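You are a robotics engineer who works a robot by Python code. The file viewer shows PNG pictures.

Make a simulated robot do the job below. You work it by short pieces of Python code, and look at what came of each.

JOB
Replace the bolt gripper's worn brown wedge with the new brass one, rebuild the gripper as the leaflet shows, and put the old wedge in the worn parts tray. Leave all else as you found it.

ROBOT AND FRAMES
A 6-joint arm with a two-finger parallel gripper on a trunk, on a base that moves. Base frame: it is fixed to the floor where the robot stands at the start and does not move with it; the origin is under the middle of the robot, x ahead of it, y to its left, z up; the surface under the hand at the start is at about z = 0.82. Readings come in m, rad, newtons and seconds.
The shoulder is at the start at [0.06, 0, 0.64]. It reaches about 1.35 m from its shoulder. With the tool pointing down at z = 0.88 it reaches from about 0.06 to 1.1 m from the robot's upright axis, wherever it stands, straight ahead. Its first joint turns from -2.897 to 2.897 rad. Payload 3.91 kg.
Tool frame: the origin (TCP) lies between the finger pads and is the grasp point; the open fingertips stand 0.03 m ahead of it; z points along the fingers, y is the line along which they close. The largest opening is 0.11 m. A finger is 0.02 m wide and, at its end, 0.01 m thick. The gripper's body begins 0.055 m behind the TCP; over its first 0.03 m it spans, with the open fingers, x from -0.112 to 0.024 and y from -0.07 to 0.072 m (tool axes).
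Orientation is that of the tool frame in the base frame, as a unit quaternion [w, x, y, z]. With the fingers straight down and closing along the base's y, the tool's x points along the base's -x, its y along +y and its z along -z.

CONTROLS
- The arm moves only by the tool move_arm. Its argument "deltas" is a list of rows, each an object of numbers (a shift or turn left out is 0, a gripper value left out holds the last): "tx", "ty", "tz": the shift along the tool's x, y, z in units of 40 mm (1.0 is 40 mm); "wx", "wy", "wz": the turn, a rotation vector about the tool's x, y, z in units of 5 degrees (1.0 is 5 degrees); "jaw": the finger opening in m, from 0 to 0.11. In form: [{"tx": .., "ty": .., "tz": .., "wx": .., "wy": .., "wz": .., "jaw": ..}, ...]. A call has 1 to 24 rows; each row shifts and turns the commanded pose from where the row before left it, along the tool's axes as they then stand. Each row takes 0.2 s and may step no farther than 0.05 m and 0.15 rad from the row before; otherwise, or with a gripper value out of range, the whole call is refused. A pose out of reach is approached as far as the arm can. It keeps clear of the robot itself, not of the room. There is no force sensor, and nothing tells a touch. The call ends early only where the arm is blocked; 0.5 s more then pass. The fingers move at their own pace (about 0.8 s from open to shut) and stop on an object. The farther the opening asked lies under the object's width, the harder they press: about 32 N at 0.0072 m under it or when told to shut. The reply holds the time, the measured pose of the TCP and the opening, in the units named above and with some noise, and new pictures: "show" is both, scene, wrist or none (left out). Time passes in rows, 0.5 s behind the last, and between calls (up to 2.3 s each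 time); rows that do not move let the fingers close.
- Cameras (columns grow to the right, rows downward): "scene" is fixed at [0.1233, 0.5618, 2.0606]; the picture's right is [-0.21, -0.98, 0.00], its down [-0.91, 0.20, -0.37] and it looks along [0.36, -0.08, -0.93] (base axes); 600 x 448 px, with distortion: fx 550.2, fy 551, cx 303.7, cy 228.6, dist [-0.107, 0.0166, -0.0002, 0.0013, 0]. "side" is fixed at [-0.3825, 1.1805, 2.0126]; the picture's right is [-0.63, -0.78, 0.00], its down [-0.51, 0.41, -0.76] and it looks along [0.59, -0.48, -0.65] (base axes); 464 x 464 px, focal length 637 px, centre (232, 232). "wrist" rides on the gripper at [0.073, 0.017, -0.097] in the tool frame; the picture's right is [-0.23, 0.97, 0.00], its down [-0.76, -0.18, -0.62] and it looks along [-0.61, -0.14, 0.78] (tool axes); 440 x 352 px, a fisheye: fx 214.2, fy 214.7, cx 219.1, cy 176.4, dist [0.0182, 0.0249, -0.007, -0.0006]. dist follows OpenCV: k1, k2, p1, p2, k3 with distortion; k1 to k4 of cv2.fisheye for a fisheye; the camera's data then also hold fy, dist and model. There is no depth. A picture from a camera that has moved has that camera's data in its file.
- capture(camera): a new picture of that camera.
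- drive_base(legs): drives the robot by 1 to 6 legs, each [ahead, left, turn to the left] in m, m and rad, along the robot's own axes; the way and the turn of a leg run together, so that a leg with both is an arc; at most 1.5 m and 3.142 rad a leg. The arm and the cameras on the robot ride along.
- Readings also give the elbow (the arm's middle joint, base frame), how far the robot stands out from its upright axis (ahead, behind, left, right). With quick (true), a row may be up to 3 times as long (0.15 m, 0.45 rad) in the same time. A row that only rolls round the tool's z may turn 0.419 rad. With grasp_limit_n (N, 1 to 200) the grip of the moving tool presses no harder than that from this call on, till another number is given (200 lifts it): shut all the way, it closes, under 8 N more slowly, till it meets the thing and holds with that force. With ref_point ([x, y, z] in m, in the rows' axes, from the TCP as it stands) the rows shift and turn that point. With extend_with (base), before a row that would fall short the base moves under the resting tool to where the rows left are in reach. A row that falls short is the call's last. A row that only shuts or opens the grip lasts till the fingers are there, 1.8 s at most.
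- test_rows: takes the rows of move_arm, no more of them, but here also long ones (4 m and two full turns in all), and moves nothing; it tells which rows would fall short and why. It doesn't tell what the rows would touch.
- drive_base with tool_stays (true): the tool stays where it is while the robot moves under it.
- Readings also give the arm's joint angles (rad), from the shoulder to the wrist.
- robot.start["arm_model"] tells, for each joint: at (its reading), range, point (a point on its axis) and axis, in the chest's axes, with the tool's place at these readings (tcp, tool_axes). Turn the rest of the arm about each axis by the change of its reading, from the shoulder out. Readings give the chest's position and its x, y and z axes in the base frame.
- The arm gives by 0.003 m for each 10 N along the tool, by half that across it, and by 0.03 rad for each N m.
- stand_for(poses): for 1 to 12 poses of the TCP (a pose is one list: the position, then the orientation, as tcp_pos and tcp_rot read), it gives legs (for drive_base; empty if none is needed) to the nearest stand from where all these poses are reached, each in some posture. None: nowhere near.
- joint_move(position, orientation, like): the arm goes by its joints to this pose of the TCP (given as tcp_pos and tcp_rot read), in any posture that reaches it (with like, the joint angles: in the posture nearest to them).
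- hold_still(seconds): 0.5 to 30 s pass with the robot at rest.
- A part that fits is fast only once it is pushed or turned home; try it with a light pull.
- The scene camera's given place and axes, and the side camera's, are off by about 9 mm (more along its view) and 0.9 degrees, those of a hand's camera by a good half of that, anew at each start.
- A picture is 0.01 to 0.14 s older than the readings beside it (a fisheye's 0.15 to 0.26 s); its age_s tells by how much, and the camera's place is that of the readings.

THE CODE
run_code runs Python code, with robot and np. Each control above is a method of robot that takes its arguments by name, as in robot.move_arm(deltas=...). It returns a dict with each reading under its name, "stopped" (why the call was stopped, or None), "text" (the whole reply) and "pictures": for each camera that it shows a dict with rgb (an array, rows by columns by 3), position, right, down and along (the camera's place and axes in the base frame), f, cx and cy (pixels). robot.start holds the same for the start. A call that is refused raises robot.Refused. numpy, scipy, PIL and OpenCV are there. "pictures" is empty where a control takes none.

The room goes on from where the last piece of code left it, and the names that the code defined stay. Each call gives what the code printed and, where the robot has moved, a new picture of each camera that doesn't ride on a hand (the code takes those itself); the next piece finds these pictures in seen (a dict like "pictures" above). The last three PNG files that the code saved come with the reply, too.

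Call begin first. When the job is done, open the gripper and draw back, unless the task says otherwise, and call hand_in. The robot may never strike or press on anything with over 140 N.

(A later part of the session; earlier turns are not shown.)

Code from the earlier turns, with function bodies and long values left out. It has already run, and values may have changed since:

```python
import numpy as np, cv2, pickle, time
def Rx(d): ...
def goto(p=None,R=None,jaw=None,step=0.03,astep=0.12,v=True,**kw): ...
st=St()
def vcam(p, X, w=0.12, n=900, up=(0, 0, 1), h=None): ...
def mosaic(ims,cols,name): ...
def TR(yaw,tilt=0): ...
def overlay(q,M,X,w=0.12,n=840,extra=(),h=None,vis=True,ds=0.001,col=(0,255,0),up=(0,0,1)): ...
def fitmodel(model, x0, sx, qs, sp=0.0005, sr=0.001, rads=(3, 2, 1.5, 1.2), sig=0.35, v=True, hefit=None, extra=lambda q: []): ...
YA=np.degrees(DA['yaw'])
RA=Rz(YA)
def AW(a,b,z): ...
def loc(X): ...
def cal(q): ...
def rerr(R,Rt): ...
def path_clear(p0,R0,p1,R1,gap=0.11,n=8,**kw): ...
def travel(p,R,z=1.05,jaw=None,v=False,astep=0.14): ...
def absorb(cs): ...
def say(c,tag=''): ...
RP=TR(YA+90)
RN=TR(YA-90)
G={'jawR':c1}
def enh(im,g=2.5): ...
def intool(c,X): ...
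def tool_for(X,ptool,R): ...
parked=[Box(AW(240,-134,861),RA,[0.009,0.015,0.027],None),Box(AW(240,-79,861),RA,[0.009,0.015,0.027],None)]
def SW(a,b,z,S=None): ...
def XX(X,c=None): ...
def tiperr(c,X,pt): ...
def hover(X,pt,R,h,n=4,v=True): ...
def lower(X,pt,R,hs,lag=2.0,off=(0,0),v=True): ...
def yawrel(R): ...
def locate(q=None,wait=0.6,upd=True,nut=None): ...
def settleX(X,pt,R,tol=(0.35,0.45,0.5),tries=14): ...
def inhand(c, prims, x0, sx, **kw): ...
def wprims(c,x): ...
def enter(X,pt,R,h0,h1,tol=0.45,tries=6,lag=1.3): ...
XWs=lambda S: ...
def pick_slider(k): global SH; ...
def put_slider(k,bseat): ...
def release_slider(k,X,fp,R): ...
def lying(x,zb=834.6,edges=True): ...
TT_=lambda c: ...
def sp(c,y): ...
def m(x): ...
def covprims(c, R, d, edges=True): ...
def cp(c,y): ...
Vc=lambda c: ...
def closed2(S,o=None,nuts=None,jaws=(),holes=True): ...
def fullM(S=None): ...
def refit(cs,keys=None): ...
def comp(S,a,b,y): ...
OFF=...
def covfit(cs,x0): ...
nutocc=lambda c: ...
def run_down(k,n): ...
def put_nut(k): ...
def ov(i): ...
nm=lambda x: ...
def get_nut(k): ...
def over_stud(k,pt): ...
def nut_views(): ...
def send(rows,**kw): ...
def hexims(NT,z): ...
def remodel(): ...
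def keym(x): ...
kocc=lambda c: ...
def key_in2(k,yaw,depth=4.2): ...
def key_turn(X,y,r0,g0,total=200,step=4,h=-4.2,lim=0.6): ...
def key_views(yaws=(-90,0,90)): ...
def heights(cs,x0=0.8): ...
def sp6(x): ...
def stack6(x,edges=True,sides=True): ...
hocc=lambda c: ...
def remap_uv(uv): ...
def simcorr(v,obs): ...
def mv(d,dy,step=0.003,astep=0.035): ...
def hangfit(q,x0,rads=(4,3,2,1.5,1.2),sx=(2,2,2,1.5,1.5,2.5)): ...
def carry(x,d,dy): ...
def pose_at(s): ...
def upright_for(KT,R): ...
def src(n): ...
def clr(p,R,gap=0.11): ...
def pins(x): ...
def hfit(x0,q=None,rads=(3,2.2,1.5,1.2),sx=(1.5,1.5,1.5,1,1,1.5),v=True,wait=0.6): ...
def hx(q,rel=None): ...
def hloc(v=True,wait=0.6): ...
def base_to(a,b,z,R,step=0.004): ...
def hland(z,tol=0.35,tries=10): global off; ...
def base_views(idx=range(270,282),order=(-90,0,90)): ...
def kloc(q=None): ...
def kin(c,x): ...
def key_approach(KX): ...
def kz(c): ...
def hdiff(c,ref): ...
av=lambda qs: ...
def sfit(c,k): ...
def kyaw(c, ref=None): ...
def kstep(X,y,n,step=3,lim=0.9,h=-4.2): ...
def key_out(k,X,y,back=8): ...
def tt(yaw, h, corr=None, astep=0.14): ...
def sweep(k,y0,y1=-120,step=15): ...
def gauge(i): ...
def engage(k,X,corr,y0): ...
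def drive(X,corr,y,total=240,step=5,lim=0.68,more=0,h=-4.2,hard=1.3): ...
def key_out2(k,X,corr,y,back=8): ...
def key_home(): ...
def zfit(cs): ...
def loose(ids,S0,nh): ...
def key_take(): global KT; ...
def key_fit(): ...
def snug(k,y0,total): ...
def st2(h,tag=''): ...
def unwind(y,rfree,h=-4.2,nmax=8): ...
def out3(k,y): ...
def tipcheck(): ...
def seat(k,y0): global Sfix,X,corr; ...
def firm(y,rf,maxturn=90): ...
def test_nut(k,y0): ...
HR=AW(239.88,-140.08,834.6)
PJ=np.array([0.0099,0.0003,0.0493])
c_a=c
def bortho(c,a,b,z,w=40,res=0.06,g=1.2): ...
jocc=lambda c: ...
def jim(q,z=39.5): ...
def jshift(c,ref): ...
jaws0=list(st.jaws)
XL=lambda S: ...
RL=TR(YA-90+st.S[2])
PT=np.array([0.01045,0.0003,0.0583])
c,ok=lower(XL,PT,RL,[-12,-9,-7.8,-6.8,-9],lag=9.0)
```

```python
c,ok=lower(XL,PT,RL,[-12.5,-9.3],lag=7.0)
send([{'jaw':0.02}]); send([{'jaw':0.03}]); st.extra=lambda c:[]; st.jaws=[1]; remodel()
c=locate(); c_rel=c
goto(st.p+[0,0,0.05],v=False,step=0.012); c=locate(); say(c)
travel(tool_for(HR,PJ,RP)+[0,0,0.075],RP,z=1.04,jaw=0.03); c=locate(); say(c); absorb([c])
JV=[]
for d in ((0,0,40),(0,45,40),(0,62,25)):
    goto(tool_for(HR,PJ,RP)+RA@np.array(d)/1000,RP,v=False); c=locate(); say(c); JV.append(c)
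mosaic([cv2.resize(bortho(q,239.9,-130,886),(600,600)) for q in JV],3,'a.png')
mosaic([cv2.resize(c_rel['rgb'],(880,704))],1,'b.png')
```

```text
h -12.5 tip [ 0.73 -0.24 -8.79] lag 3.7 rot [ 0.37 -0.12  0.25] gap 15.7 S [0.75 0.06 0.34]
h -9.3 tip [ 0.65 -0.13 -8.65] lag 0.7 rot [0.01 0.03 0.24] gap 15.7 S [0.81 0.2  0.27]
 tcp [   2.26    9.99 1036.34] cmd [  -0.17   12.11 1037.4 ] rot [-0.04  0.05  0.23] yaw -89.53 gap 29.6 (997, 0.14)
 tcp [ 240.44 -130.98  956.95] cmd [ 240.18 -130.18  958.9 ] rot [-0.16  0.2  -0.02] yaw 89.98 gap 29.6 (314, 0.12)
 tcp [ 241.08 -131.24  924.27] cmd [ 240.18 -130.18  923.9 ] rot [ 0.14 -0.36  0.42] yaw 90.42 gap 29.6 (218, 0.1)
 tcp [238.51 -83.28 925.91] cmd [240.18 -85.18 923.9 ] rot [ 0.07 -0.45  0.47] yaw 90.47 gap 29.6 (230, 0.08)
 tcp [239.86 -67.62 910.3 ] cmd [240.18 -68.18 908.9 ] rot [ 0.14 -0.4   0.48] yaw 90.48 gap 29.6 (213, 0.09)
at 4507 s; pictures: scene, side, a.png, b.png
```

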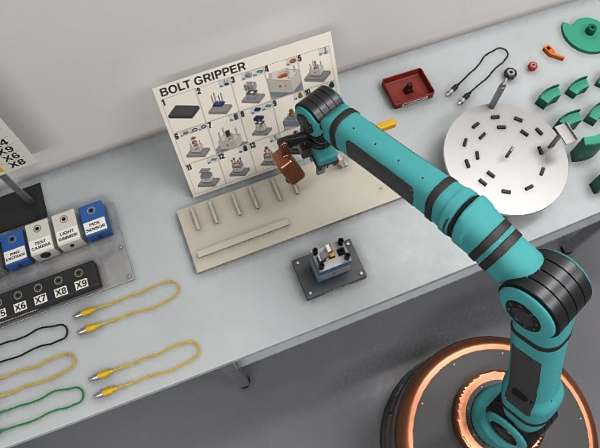

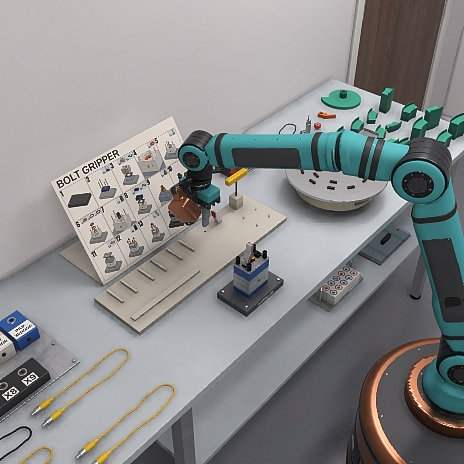

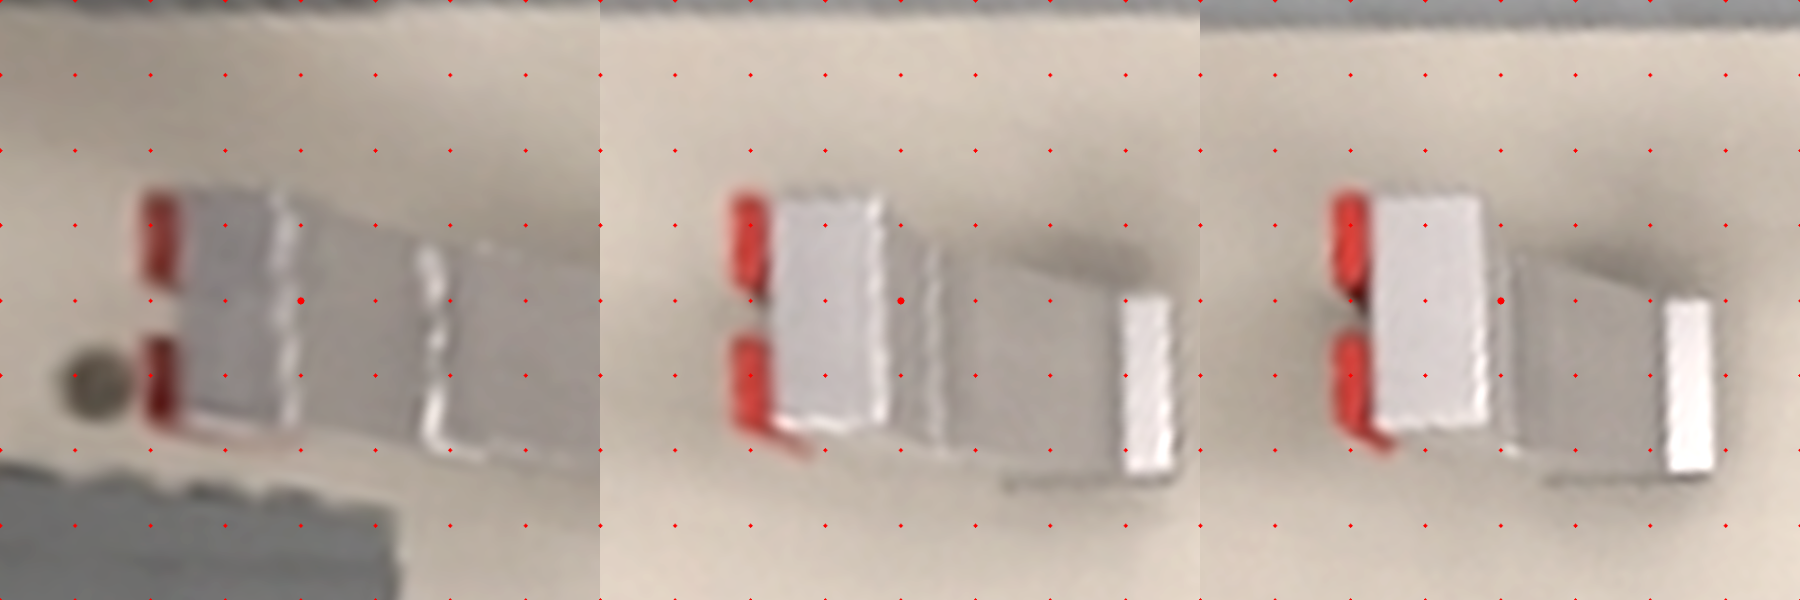

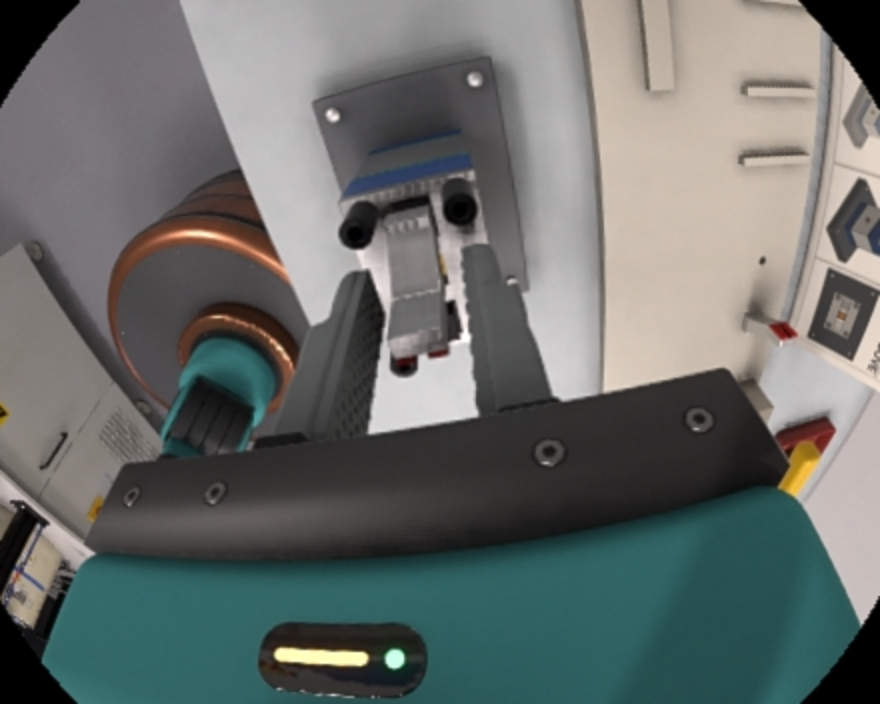

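```python
mosaic([cv2.resize(bortho(c_a,239.9,-85.1,844.4,w=30,res=0.05),(600,600))]+[cv2.resize(bortho(q,239.9,-140.08,844.4,w=30,res=0.05),(600,600)) for q in (JV[0],JV[2])],3,'a.png')
```

```text
at 4507 s; pictures: a.png
```

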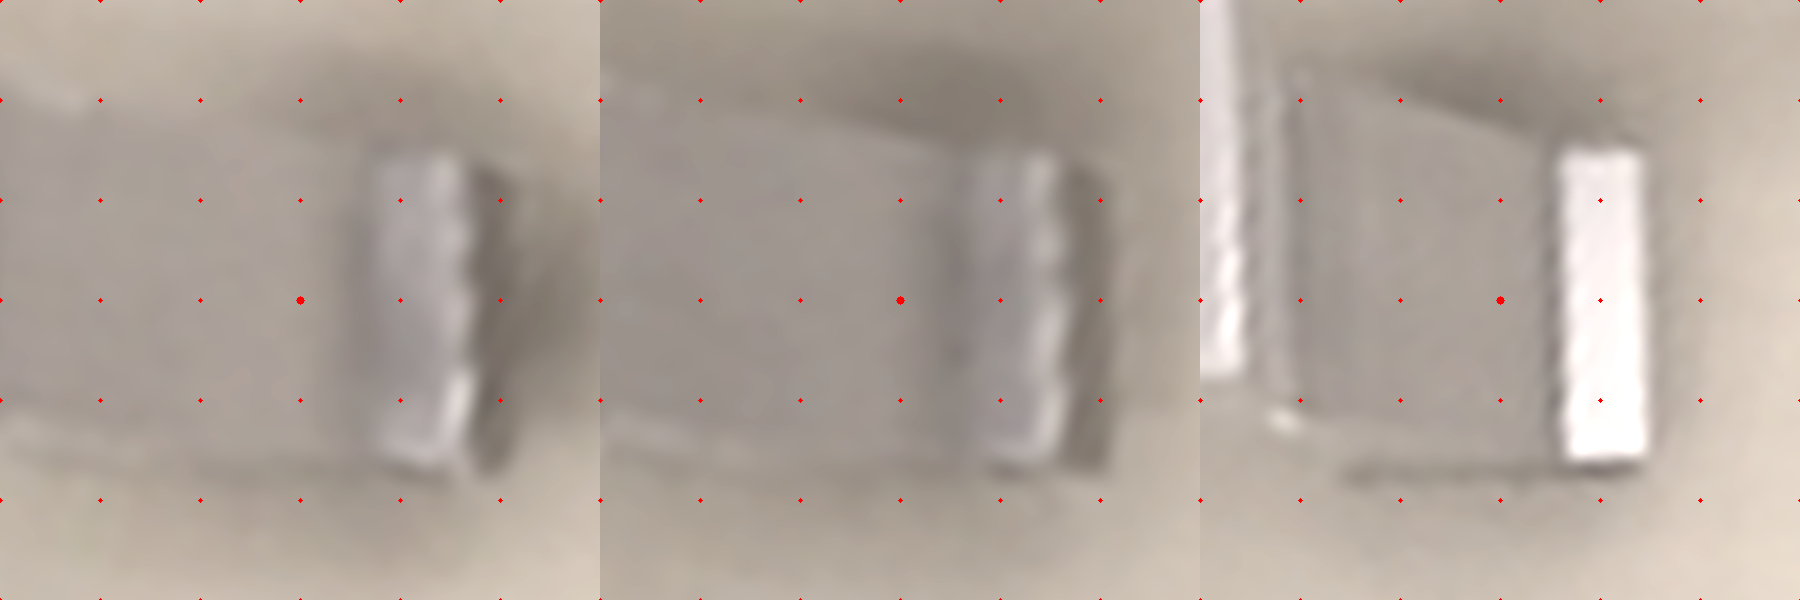

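```python
RJ=RA@Rx(-1.3)@RA.T@TR(YA+90.6)
HR2=AW(239.6,-139.9,834.8)
P=tool_for(HR2,PJ,RJ)
goto(P+[0,0,0.04],RJ,v=False); c=locate(); absorb([c])
for h in (25,12,4):
    goto(P+[0,0,h/1000],RJ,v=False,step=0.008); c=locate(); print(h,(intool(c,HR2)*1000).round(2))
c=settleX(HR2,PJ,RJ,tol=(0.35,0.5,0.5),tries=8); print((intool(c,HR2)*1000).round(2),jshift(c,G['jawL_park']))
send([{'jaw':0.0}],grasp_limit_n=200); st.extra=jocc
cs=[locate() for i in range(2)]
for q in cs: print((intool(q,HR2)*1000).round(2),q['gap'],np.round(RA.T@rerr(q['tR'],RP),2),jshift(q,G['jawL_park']),jshift(q,G['jawR_park']))
c=cs[-1]; G['jR2']=c
mosaic([jim(G['jawL_park']),jim(c),jim(G['jawL_park'],-2),jim(c,-2)],4,'a.png')
```

```text
25 [ 9.41  1.32 75.98]
12 [ 9.06  1.6  63.09]
4 [ 9.36  1.91 54.84]
settle(5) [-0.01 -0.47 -0.45] rot [ 0.18 -0.09  0.2 ] S [0.74 0.28 0.39]
[ 9.44  0.28 48.84] [-0.84, 0.99, -1.44, 0.91]
[ 9.66 -0.08 49.16] 0.0154 [-1.17 -0.05  0.8 ] [-0.72, 0.99, -1.38, 0.96] [-0.24, 0.99, -0.6, 0.98]
[ 9.67 -0.08 49.15] 0.0154 [-1.17 -0.05  0.8 ] [-0.72, 0.99, -1.38, 0.97] [-0.24, 0.99, -0.6, 0.98]
at 4521 s; pictures: scene, side, a.png
```

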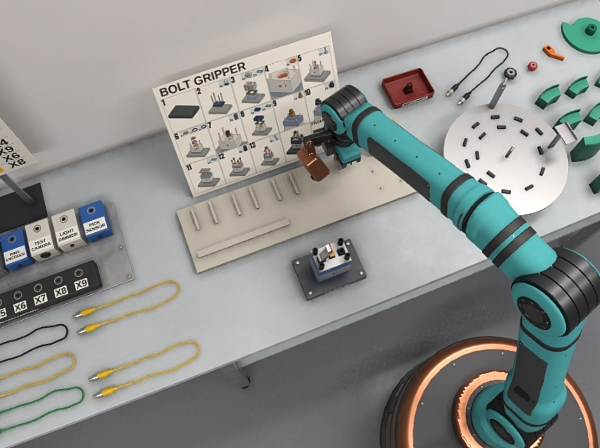

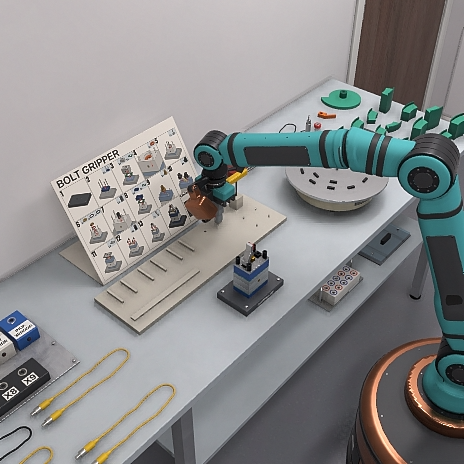

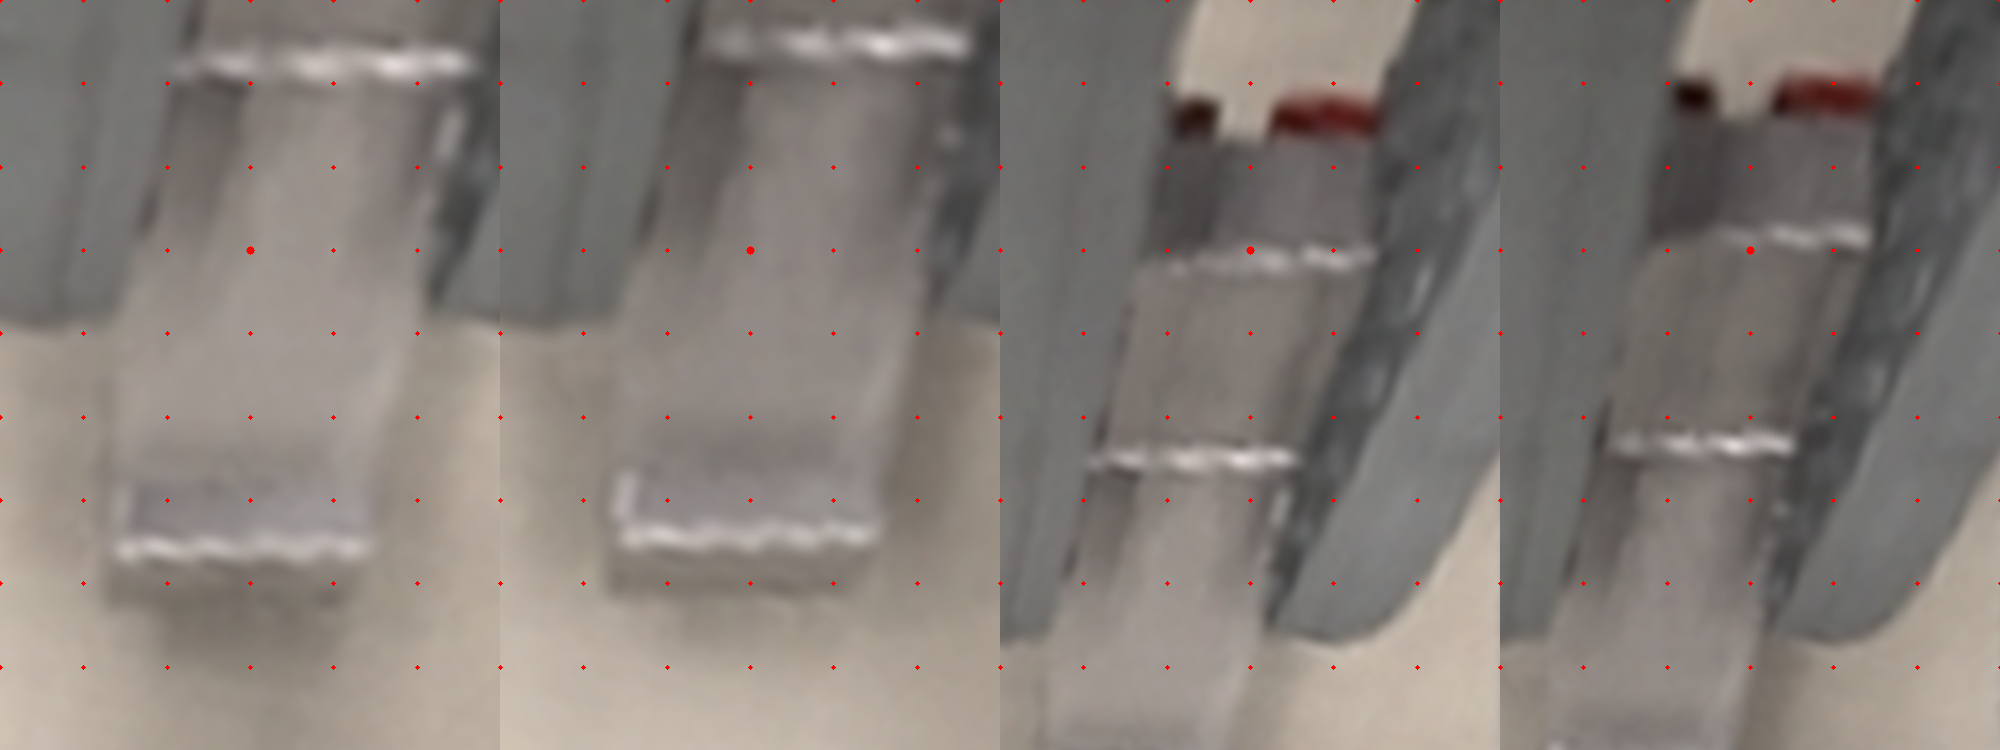

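```python
P0=st.p.copy(); ax=RA@Rx(-1.5)@np.array([0,0,1.]); good=True
for h in (2,5,1,5,1,5,1,6,1,6,10,16,24):
    goto(P0+ax*h/1000,RJ,v=False,step=0.004); c=locate(); j=jshift(c,G['jR2']); print(h,loc(c['tp']),c['gap'],j)
    if abs(j[0])>0.6 or c['gap']<0.015: good=False; break
if good:
    parked[:]=[]; remodel()
    XR=lambda S:SW(OFF['Ra'],OFF['Rb'],938.4,S)
    RR=TR(YA+90+st.S[2]); PT=np.array([0.0092,0.0003,0.0582])
    goto(AW(190,-110,925),RP,v=False,step=0.015)
    travel(AW(90,-50,1035),RP,z=0.925)
    goto(AW(20,-40,1035),RR,v=False); c=locate(); say(c); absorb([c])
    goto(tool_for(XX(XR),PT,RR)+[0,0,0.03]+RA@[0,-0.004,0],RR,v=False,step=0.015); c=locate(); say(c); print(jshift(c,G['jawR']))
    mosaic([cv2.resize(q['rgb'][60:260,120:320],(700,700),interpolation=cv2.INTER_CUBIC) for q in (G['jawR'],c)],2,'a.png')
    mosaic([jim(G['jawR']),jim(c),jim(G['jawR'],-2),jim(c,-2)],4,'b.png')
```

```text
2 [ 239.92 -129.43  885.14] 0.0154 [0.0, 0.99, 0.0, 1.0]
5 [ 239.65 -129.22  888.47] 0.0154 [0.06, 0.97, 0.0, 1.0]
1 [ 240.22 -129.4   884.  ] 0.0154 [0.0, 1.0, 0.0, 1.0]
5 [ 240.52 -129.43  888.37] 0.0154 [0.06, 0.97, 0.0, 1.0]
1 [ 240.11 -129.28  883.64] 0.0154 [0.0, 1.0, 0.0, 1.0]
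5 [ 240.52 -128.66  887.67] 0.0154 [0.06, 0.97, 0.0, 1.0]
1 [ 240.25 -128.65  883.74] 0.0154 [0.0, 1.0, 0.0, 1.0]
6 [ 240.03 -128.57  888.33] 0.0154 [0.0, 0.97, 0.0, 1.0]
1 [ 239.97 -128.56  883.92] 0.0154 [0.0, 1.0, 0.0, 1.0]
6 [ 239.49 -128.36  888.55] 0.0154 [0.0, 0.97, 0.0, 1.0]
10 [ 239.93 -128.32  893.44] 0.0154 [0.06, 0.95, 0.0, 0.99]
16 [ 240.4  -128.24  899.38] 0.0154 [0.12, 0.67, 0.0, 0.99]
24 [ 239.63 -128.04  907.67] 0.0154 [0.12, 0.79, 0.0, 0.99]
 tcp [  19.6   -40.33 1034.22] cmd [  20.  -40. 1035.] rot [-0.35 -0.04 -0.02] yaw 90.37 gap 15.4 (1064, 0.13)
 tcp [  -0.14  -19.01 1024.52] cmd [   0.01  -19.12 1026.6 ] rot [ 0.13 -0.12 -0.01] yaw 90.38 gap 15.4 (1101, 0.13)
[-0.3, 0.99, -0.66, 0.8]
at 4545 s; pictures: scene, side, a.png, b.png
```

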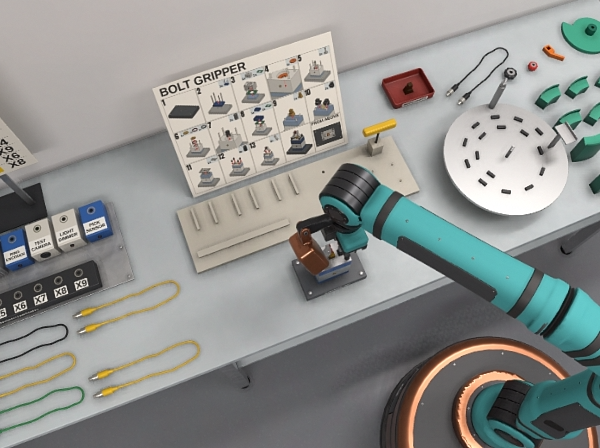

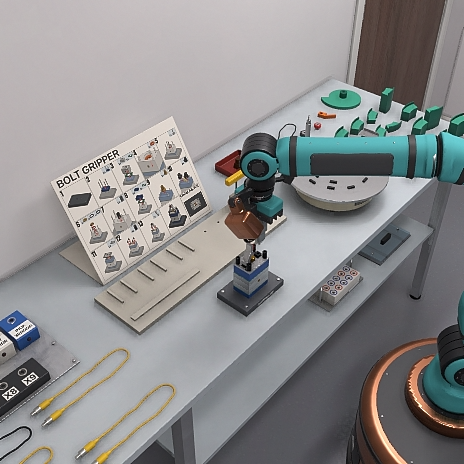

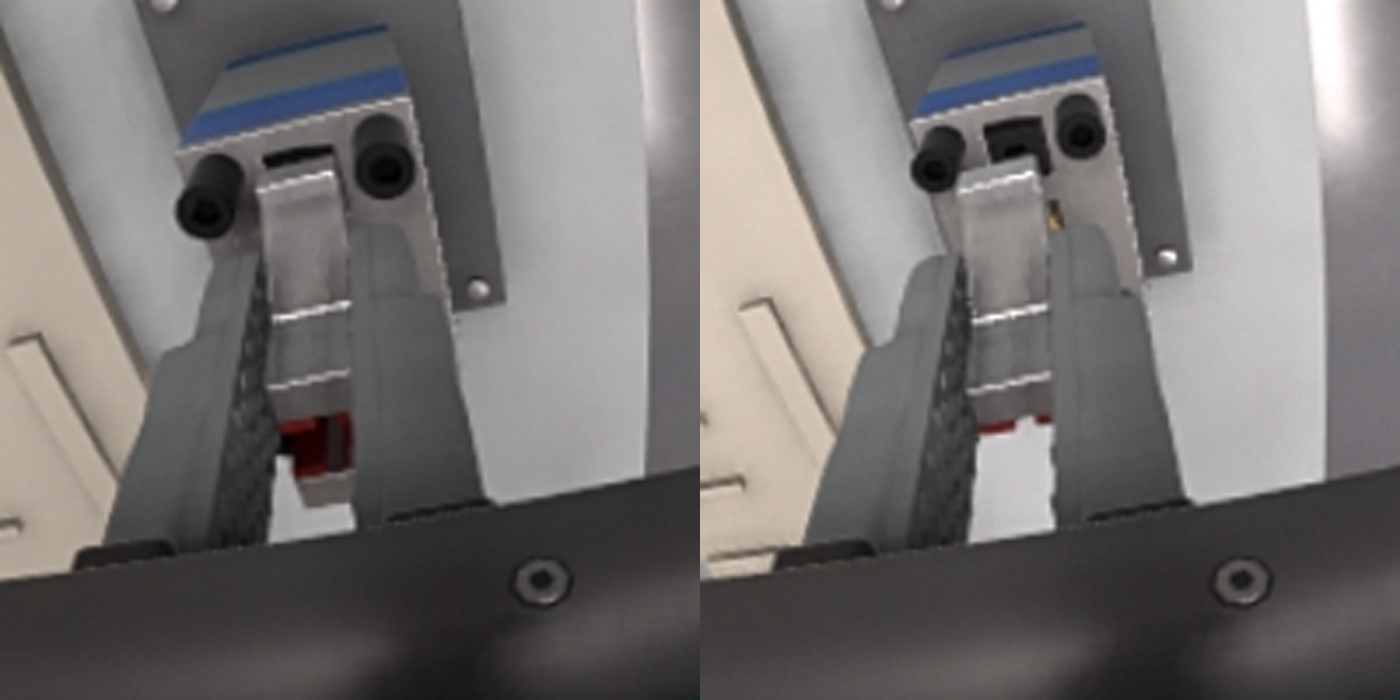

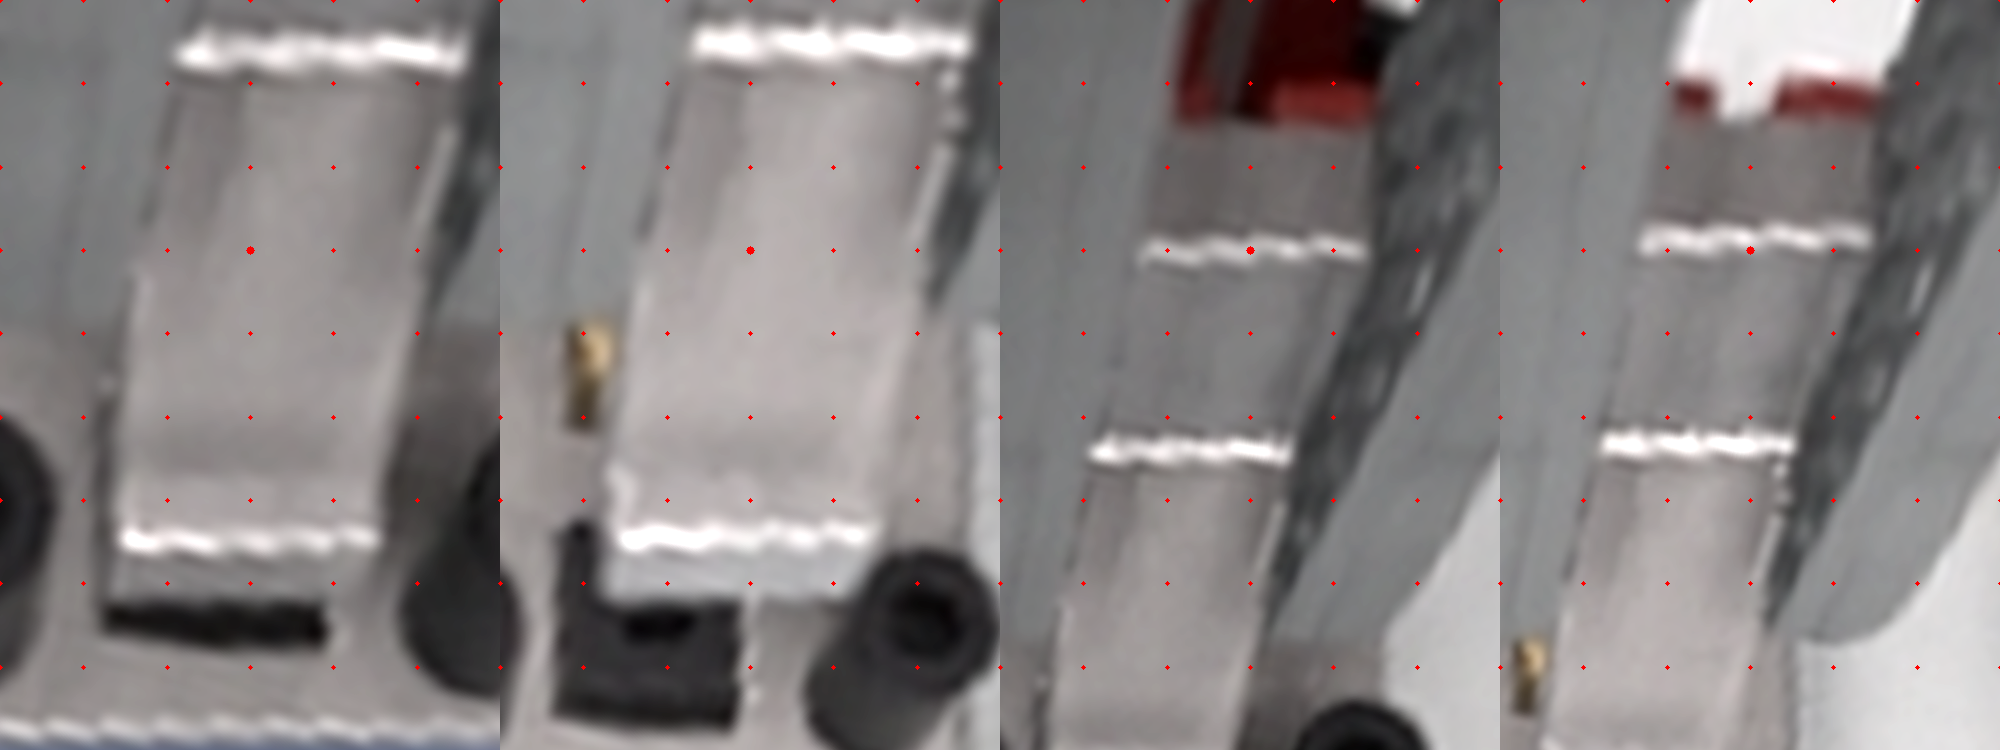

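```python
RV=[c]
for p_ in ((24,-28,1022),(-24,-28,1022),(0,-17,1030)):
    goto(AW(*p_),RR,v=False,step=0.012); RV.append(locate())
print({k:round(float(OFF[k]),2) for k in ('Ra','Rb')})
def m(x):
    o=dict(OFF); o.update(Ra=x[3],Rb=x[4]); return closed2(x[:3],o,jaws=st.jaws)+st.BM
f=fitmodel(m,np.r_[st.S,OFF['Ra'],OFF['Rb']],np.ones(5)*0.7,RV,rads=(3,2,1.5,1.2),extra=jocc); print(f['x'].round(2))
mosaic([overlay(q,m(f['x']),SW(0,-24,938),w=0.04,n=480) for q in f['cams']],4,'a.png')
```

```text
{'Ra': -0.71, 'Rb': -24.31}
n 4364 mad px 0.11
[  0.42   0.02   0.54  -0.85 -24.52]
at 4550 s; pictures: scene, side, a.png
```

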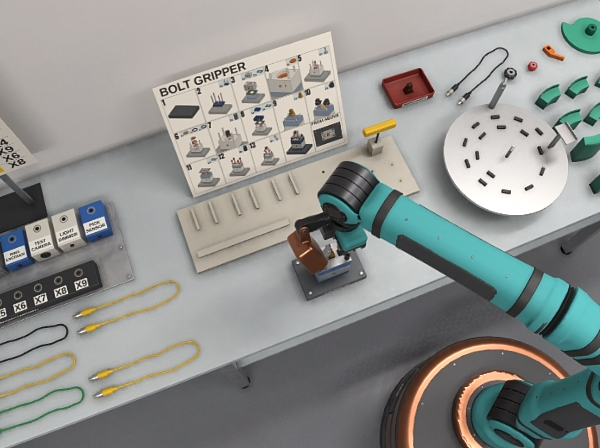

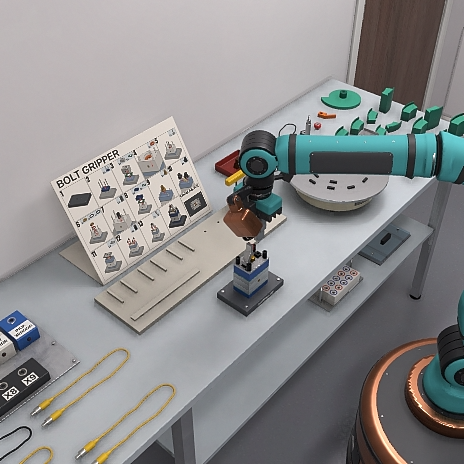

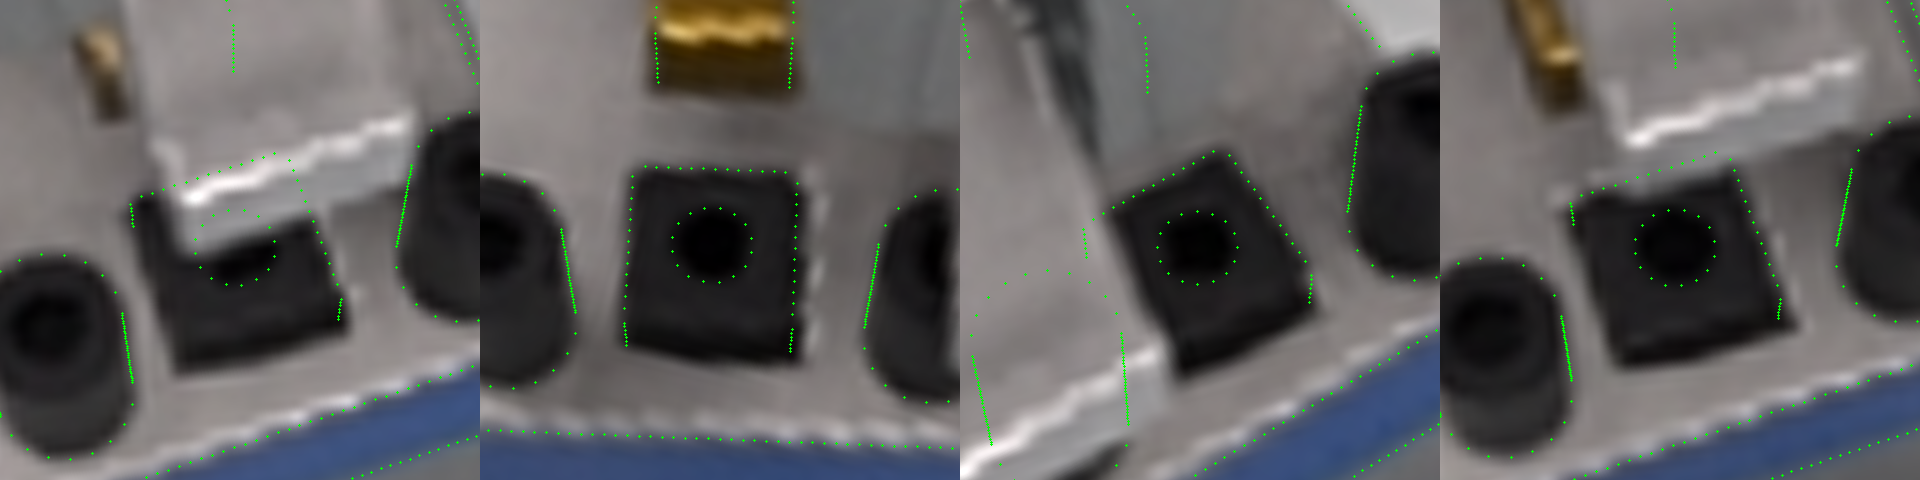

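```python
OFF.update(Ra=-0.8,Rb=-24.45); remodel()
RR=RA@Rx(0.35)@RA.T@TR(YA+90+0.3)
goto(tool_for(XX(XR),PT,RR)+[0,0,0.022],RR,v=False,step=0.008); c=locate(); print(tiperr(c,XR,PT).round(2))
c=hover(XR,PT,RR,6,3)
c,ok=enter(XR,PT,RR,1.4,-2.2,tol=0.35,tries=3,lag=1.4); print(ok)
if ok: c,ok=lower(XR,PT,RR,[-4,-6,-7.5,-9],lag=2.0)
print(jshift(c,G['jawR']))
mosaic([jim(G['jawR']),jim(c),jim(G['jawR'],-2),jim(c,-2)],4,'a.png')
```

```text
[ 0.58 -0.02 22.28]
hover mean [0.64 0.78 0.12] sd [0.61 0.23 0.6 ] rot [ 0.14 -0.29  0.04] 1060 [0.11 0.18 0.15] S [0.22 0.1  0.63]
land(3) [ 0.05 -0.29  0.42]
h -2.2 tip [ 0.27  0.15 -2.41] lag -0.2 rot [ 0.51 -0.25  0.04] gap 15.3 S [0.33 0.03 0.65]
True
h -4 tip [ 0.46  0.29 -4.28] lag -0.3 rot [ 0.4  -0.35  0.05] gap 15.3 S [0.21 0.04 0.74]
h -6 tip [ 0.41  0.22 -6.43] lag -0.4 rot [ 0.51 -0.14  0.07] gap 15.3 S [ 0.32 -0.11  0.8 ]
h -7.5 tip [ 0.03  0.27 -7.59] lag -0.1 rot [ 0.51 -0.16  0.05] gap 15.3 S [ 0.31 -0.01  0.54]
h -9 tip [ 0.27  0.77 -9.06] lag -0.1 rot [ 0.63 -0.12 -0.02] gap 15.3 S [ 0.27 -0.2   0.54]
[-0.3, 0.99, -0.66, 1.0]
at 4566 s; pictures: scene, side, a.png
```

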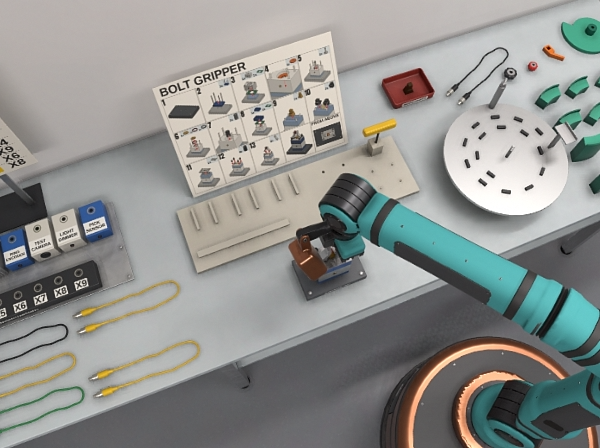

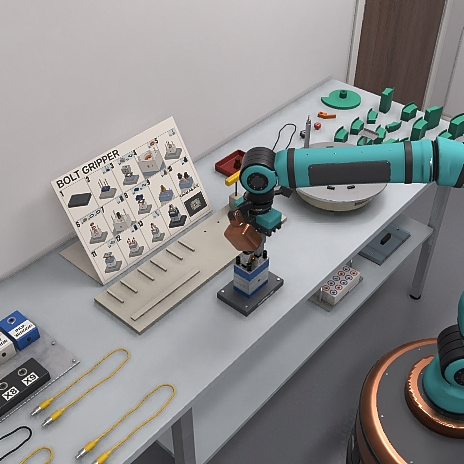

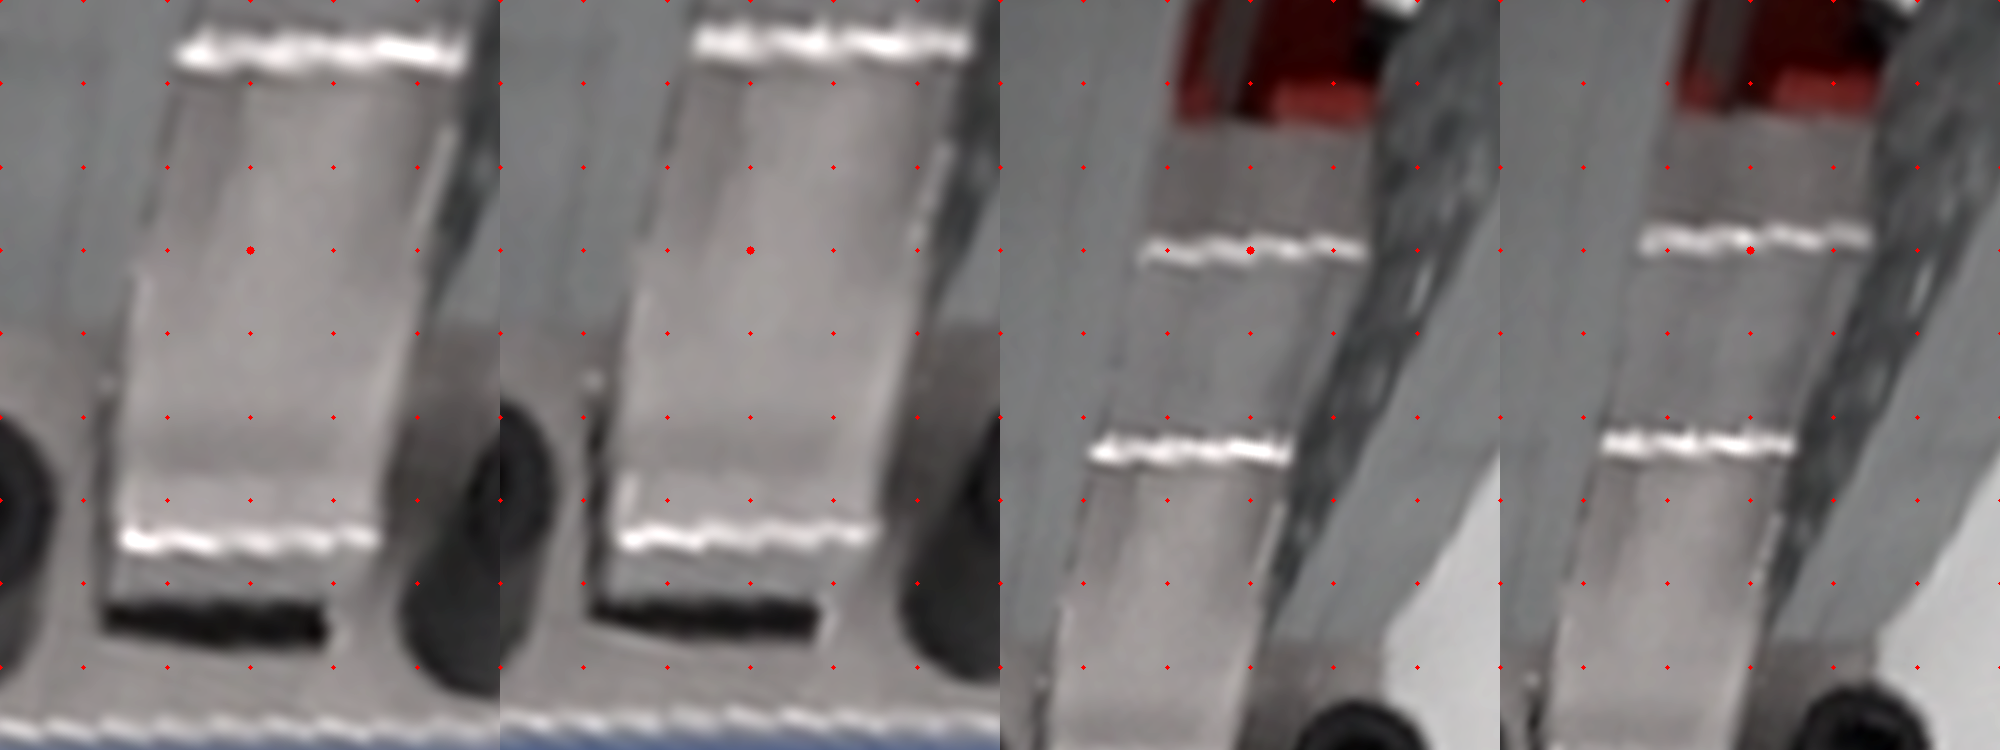

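```python
RR=TR(YA+90+0.3)
c,ok=lower(XR,PT,RR,[-9.3,-11,-13,-15],lag=7.0)
z_home=tiperr(c,XR,PT)[2]
c,ok=lower(XR,PT,RR,[-12,z_home-0.2,z_home+1.0,z_home+1.9,z_home-0.2,-12.8,z_home-0.5],lag=9.0)
print(jshift(c,G['jawR']))
```

```text
h -9.3 tip [-0.    0.8  -8.97] lag 0.3 rot [ 0.71 -0.12  0.03] gap 15.3 S [ 0.27 -0.41  0.51]
h -11 tip [-0.11  0.88 -9.  ] lag 2.0 rot [ 0.5  -0.08  0.05] gap 15.3 S [ 0.25 -0.45  0.51]
h -13 tip [-0.26  0.91 -9.04] lag 4.0 rot [ 0.48 -0.18  0.06] gap 15.3 S [ 0.27 -0.55  0.52]
h -15 tip [-0.09  0.9  -9.02] lag 6.0 rot [0.33 0.09 0.06] gap 15.3 S [ 0.3  -0.53  0.48]
h -12 tip [-0.21  0.92 -9.07] lag 2.9 rot [ 0.39 -0.14  0.07] gap 15.3 S [ 0.25 -0.55  0.49]
h -9.224543883461187 tip [ 0.08  0.95 -9.05] lag 0.2 rot [0.23 0.17 0.02] gap 15.3 S [ 0.25 -0.37  0.49]
h -8.024543883461188 tip [ 0.06  0.89 -8.68] lag -0.7 rot [0.33 0.05 0.07] gap 15.3 S [ 0.29 -0.47  0.53]
h -7.124543883461188 tip [-0.03  0.84 -8.62] lag -1.5 rot [0.4  0.01 0.06] gap 15.3 S [ 0.3  -0.41  0.49]
h -9.224543883461187 tip [ 0.3   0.82 -8.84] lag 0.4 rot [0.36 0.   0.04] gap 15.3 S [ 0.34 -0.44  0.49]
h -12.8 tip [ 0.18  0.88 -8.87] lag 3.9 rot [ 0.13 -0.05  0.04] gap 15.3 S [ 0.36 -0.31  0.38]
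h -9.524543883461188 tip [ 0.59  0.83 -8.8 ] lag 0.7 rot [0.2  0.2  0.04] gap 15.3 S [ 0.4  -0.36  0.45]
[-0.36, 0.99, -0.66, 1.0]
at 4578 s; pictures: scene, side
```

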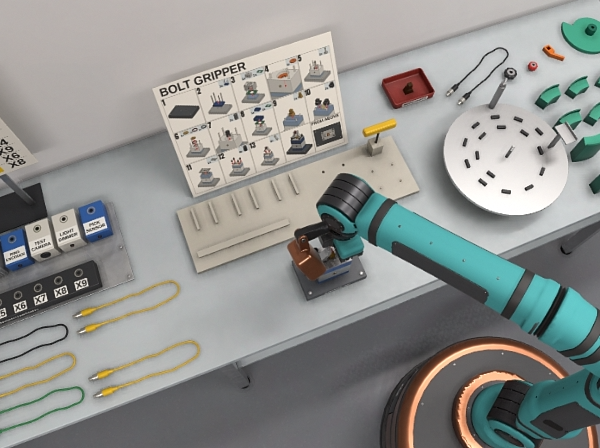

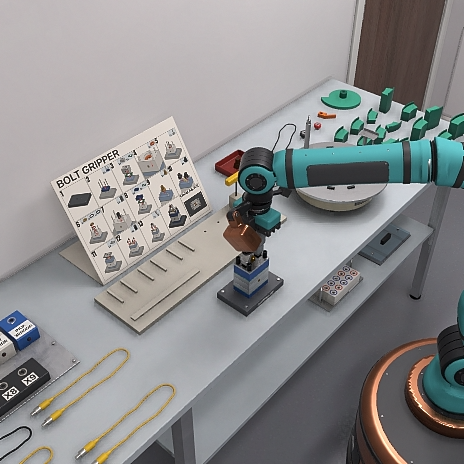

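```python
send([{'jaw':0.02}]); send([{'jaw':0.03}]); st.extra=lambda c:[]; st.jaws=[1,-1]; remodel()
goto(st.p+[0,0,0.06],v=False,step=0.012); c=locate(); say(c)
for i in range(0,190):
    q=st.pics[i]
    if 'cmd' not in q: continue
    p,R=q['cmd']; l=loc(p)
    if np.hypot(l[0],l[1])<170 and l[2]<1100 and (i<3 or np.linalg.norm(p-st.pics[i-1]['cmd'][0])>0.008 or np.abs(rerr(R,st.pics[i-1]['cmd'][1])).max()>3):
        print(i,l.round(0),'yaw %.0f'%yawrel(R),'tilt %.0f'%np.degrees(np.arccos(-R[2,2])),'gap %.0f'%(q['gap']*1000))
```

```text
tcp [  -0.2   -17.19 1047.1 ] cmd [   0.02  -15.08 1047.08] rot [-0.09 -0.2   0.03] yaw 90.33 gap 29.3 (1176, 0.13)
code270:8: RuntimeWarning: invalid value encountered in arccos
  print(i,l.round(0),'yaw %.0f'%yawrel(R),'tilt %.0f'%np.degrees(np.arccos(-R[2,2])),'gap %.0f'%(q['gap']*1000))
41 [ -27.   10. 1050.] yaw -0 tilt nan gap 110
42 [ -22.   24. 1050.] yaw -45 tilt nan gap 110
43 [  -7.   29. 1050.] yaw -90 tilt 0 gap 110
44 [   4.   26. 1050.] yaw -124 tilt 0 gap 110
45 [ -22.   24. 1050.] yaw -45 tilt 0 gap 110
46 [ -22.   -5. 1050.] yaw 45 tilt 0 gap 110
47 [  -8.  -11. 1050.] yaw 90 tilt 0 gap 110
48 [   7.   -5. 1050.] yaw 135 tilt 0 gap 110
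49 [  13.    9. 1050.] yaw 180 tilt 0 gap 110
74 [ 104. -100.  930.] yaw -0 tilt 0 gap 110
95 [ -89.   10. 1007.] yaw -0 tilt 45 gap 110
96 [ -40.    8. 1029.] yaw -0 tilt 20 gap 110
97 [ -10.    9. 1035.] yaw -45 tilt 0 gap 110
98 [  -9.   11. 1035.] yaw -90 tilt 0 gap 110
99 [  -7.   90. 1016.] yaw -90 tilt 40 gap 110
100 [  -8.   12. 1035.] yaw -119 tilt 0 gap 110
101 [  41.    8. 1056.] yaw -0 tilt 0 gap 110
102 [  -8.    7. 1035.] yaw 45 tilt 0 gap 110
103 [  -6.    8. 1035.] yaw 90 tilt 0 gap 110
104 [  -8.  -77. 1009.] yaw 90 tilt 45 gap 110
105 [  -5.    9. 1035.] yaw 135 tilt 0 gap 110
106 [  -6.   11. 1035.] yaw 180 tilt 0 gap 110
107 [  52.   10. 1019.] yaw 180 tilt 25 gap 110
108 [   0.    0. 1035.] yaw 90 tilt 0 gap 110
122 [   0.    0. 1035.] yaw 90 tilt 0 gap 110
171 [   0.  -14. 1030.] yaw 90 tilt nan gap 29
175 [ -0. -14. 988.] yaw 90 tilt nan gap 29
at 4581 s; pictures: scene, side
```

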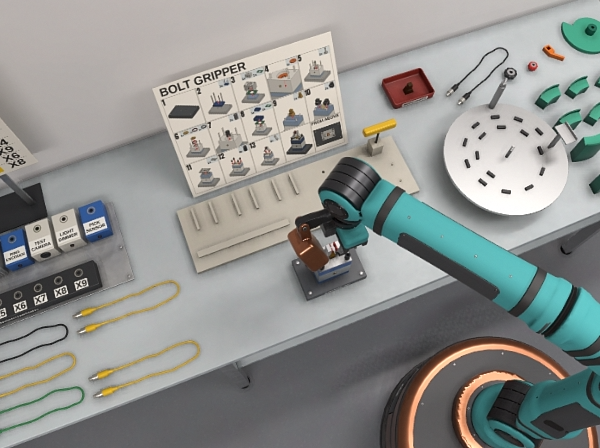

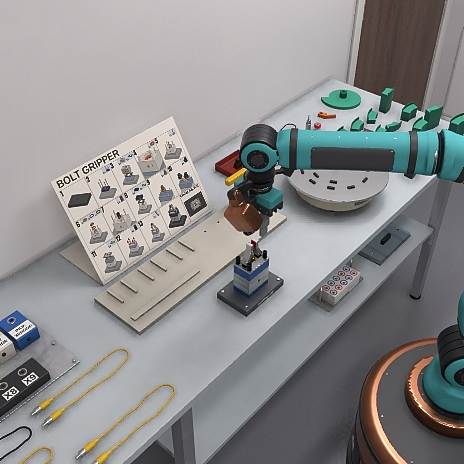

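```python
send([{'jaw':0.11}]); FV={}
for i in (107,104,95,99):
    p,R=st.pics[i]['cmd']; yaw=round(yawrel(R)); Ru=TR(YA+yaw)
    travel(AW(0,0,1070),Ru,z=1.07); print(i,path_clear(st.p,st.R,p,R))
    goto(p+[0,0,0.04],R,v=False); goto(p,R,v=False); FV[i]=locate(); goto(p+[0,0,0.04],R,v=False); goto(AW(0,0,1070),Ru,v=False)
ims=[]
old_={}
for i in FV:
    q=cal(st.pics[i]); M=st.M; f=fitmodel(lambda x:M,np.zeros(0),np.zeros(0),[q],v=False,rads=(3,2.2,1.5,1.2),sp=0.002); old_[i]=f['cams'][0]
ims=[enh(vcam(old_[i],AW(0,0,935),w=0.15,n=490)['rgb'],1.4) for i in FV]+[enh(vcam(FV[i],AW(0,0,935),w=0.15,n=490)['rgb'],1.4) for i in FV]
mosaic(ims,4,'a.png')
mosaic([enh(vcam(q,AW(0,0,958),w=0.09,n=900)['rgb'],1.5) for q in (old_[95],FV[95])],2,'b.png')
```

```text
107 {'table': 0.153, 'asm': 0.043, 'leaf': 0.214, 'key': 0.193, 'turn': 0.266}
104 {'table': 0.145, 'asm': 0.044, 'leaf': 0.279, 'key': 0.2, 'turn': 0.131}
95 {'table': 0.143, 'asm': 0.053, 'leaf': 0.271, 'key': 0.256, 'turn': 0.252}
99 {'table': 0.152, 'asm': 0.057, 'leaf': 0.281, 'key': 0.234, 'turn': 0.261}
at 4620 s; pictures: scene, side, a.png, b.png
```

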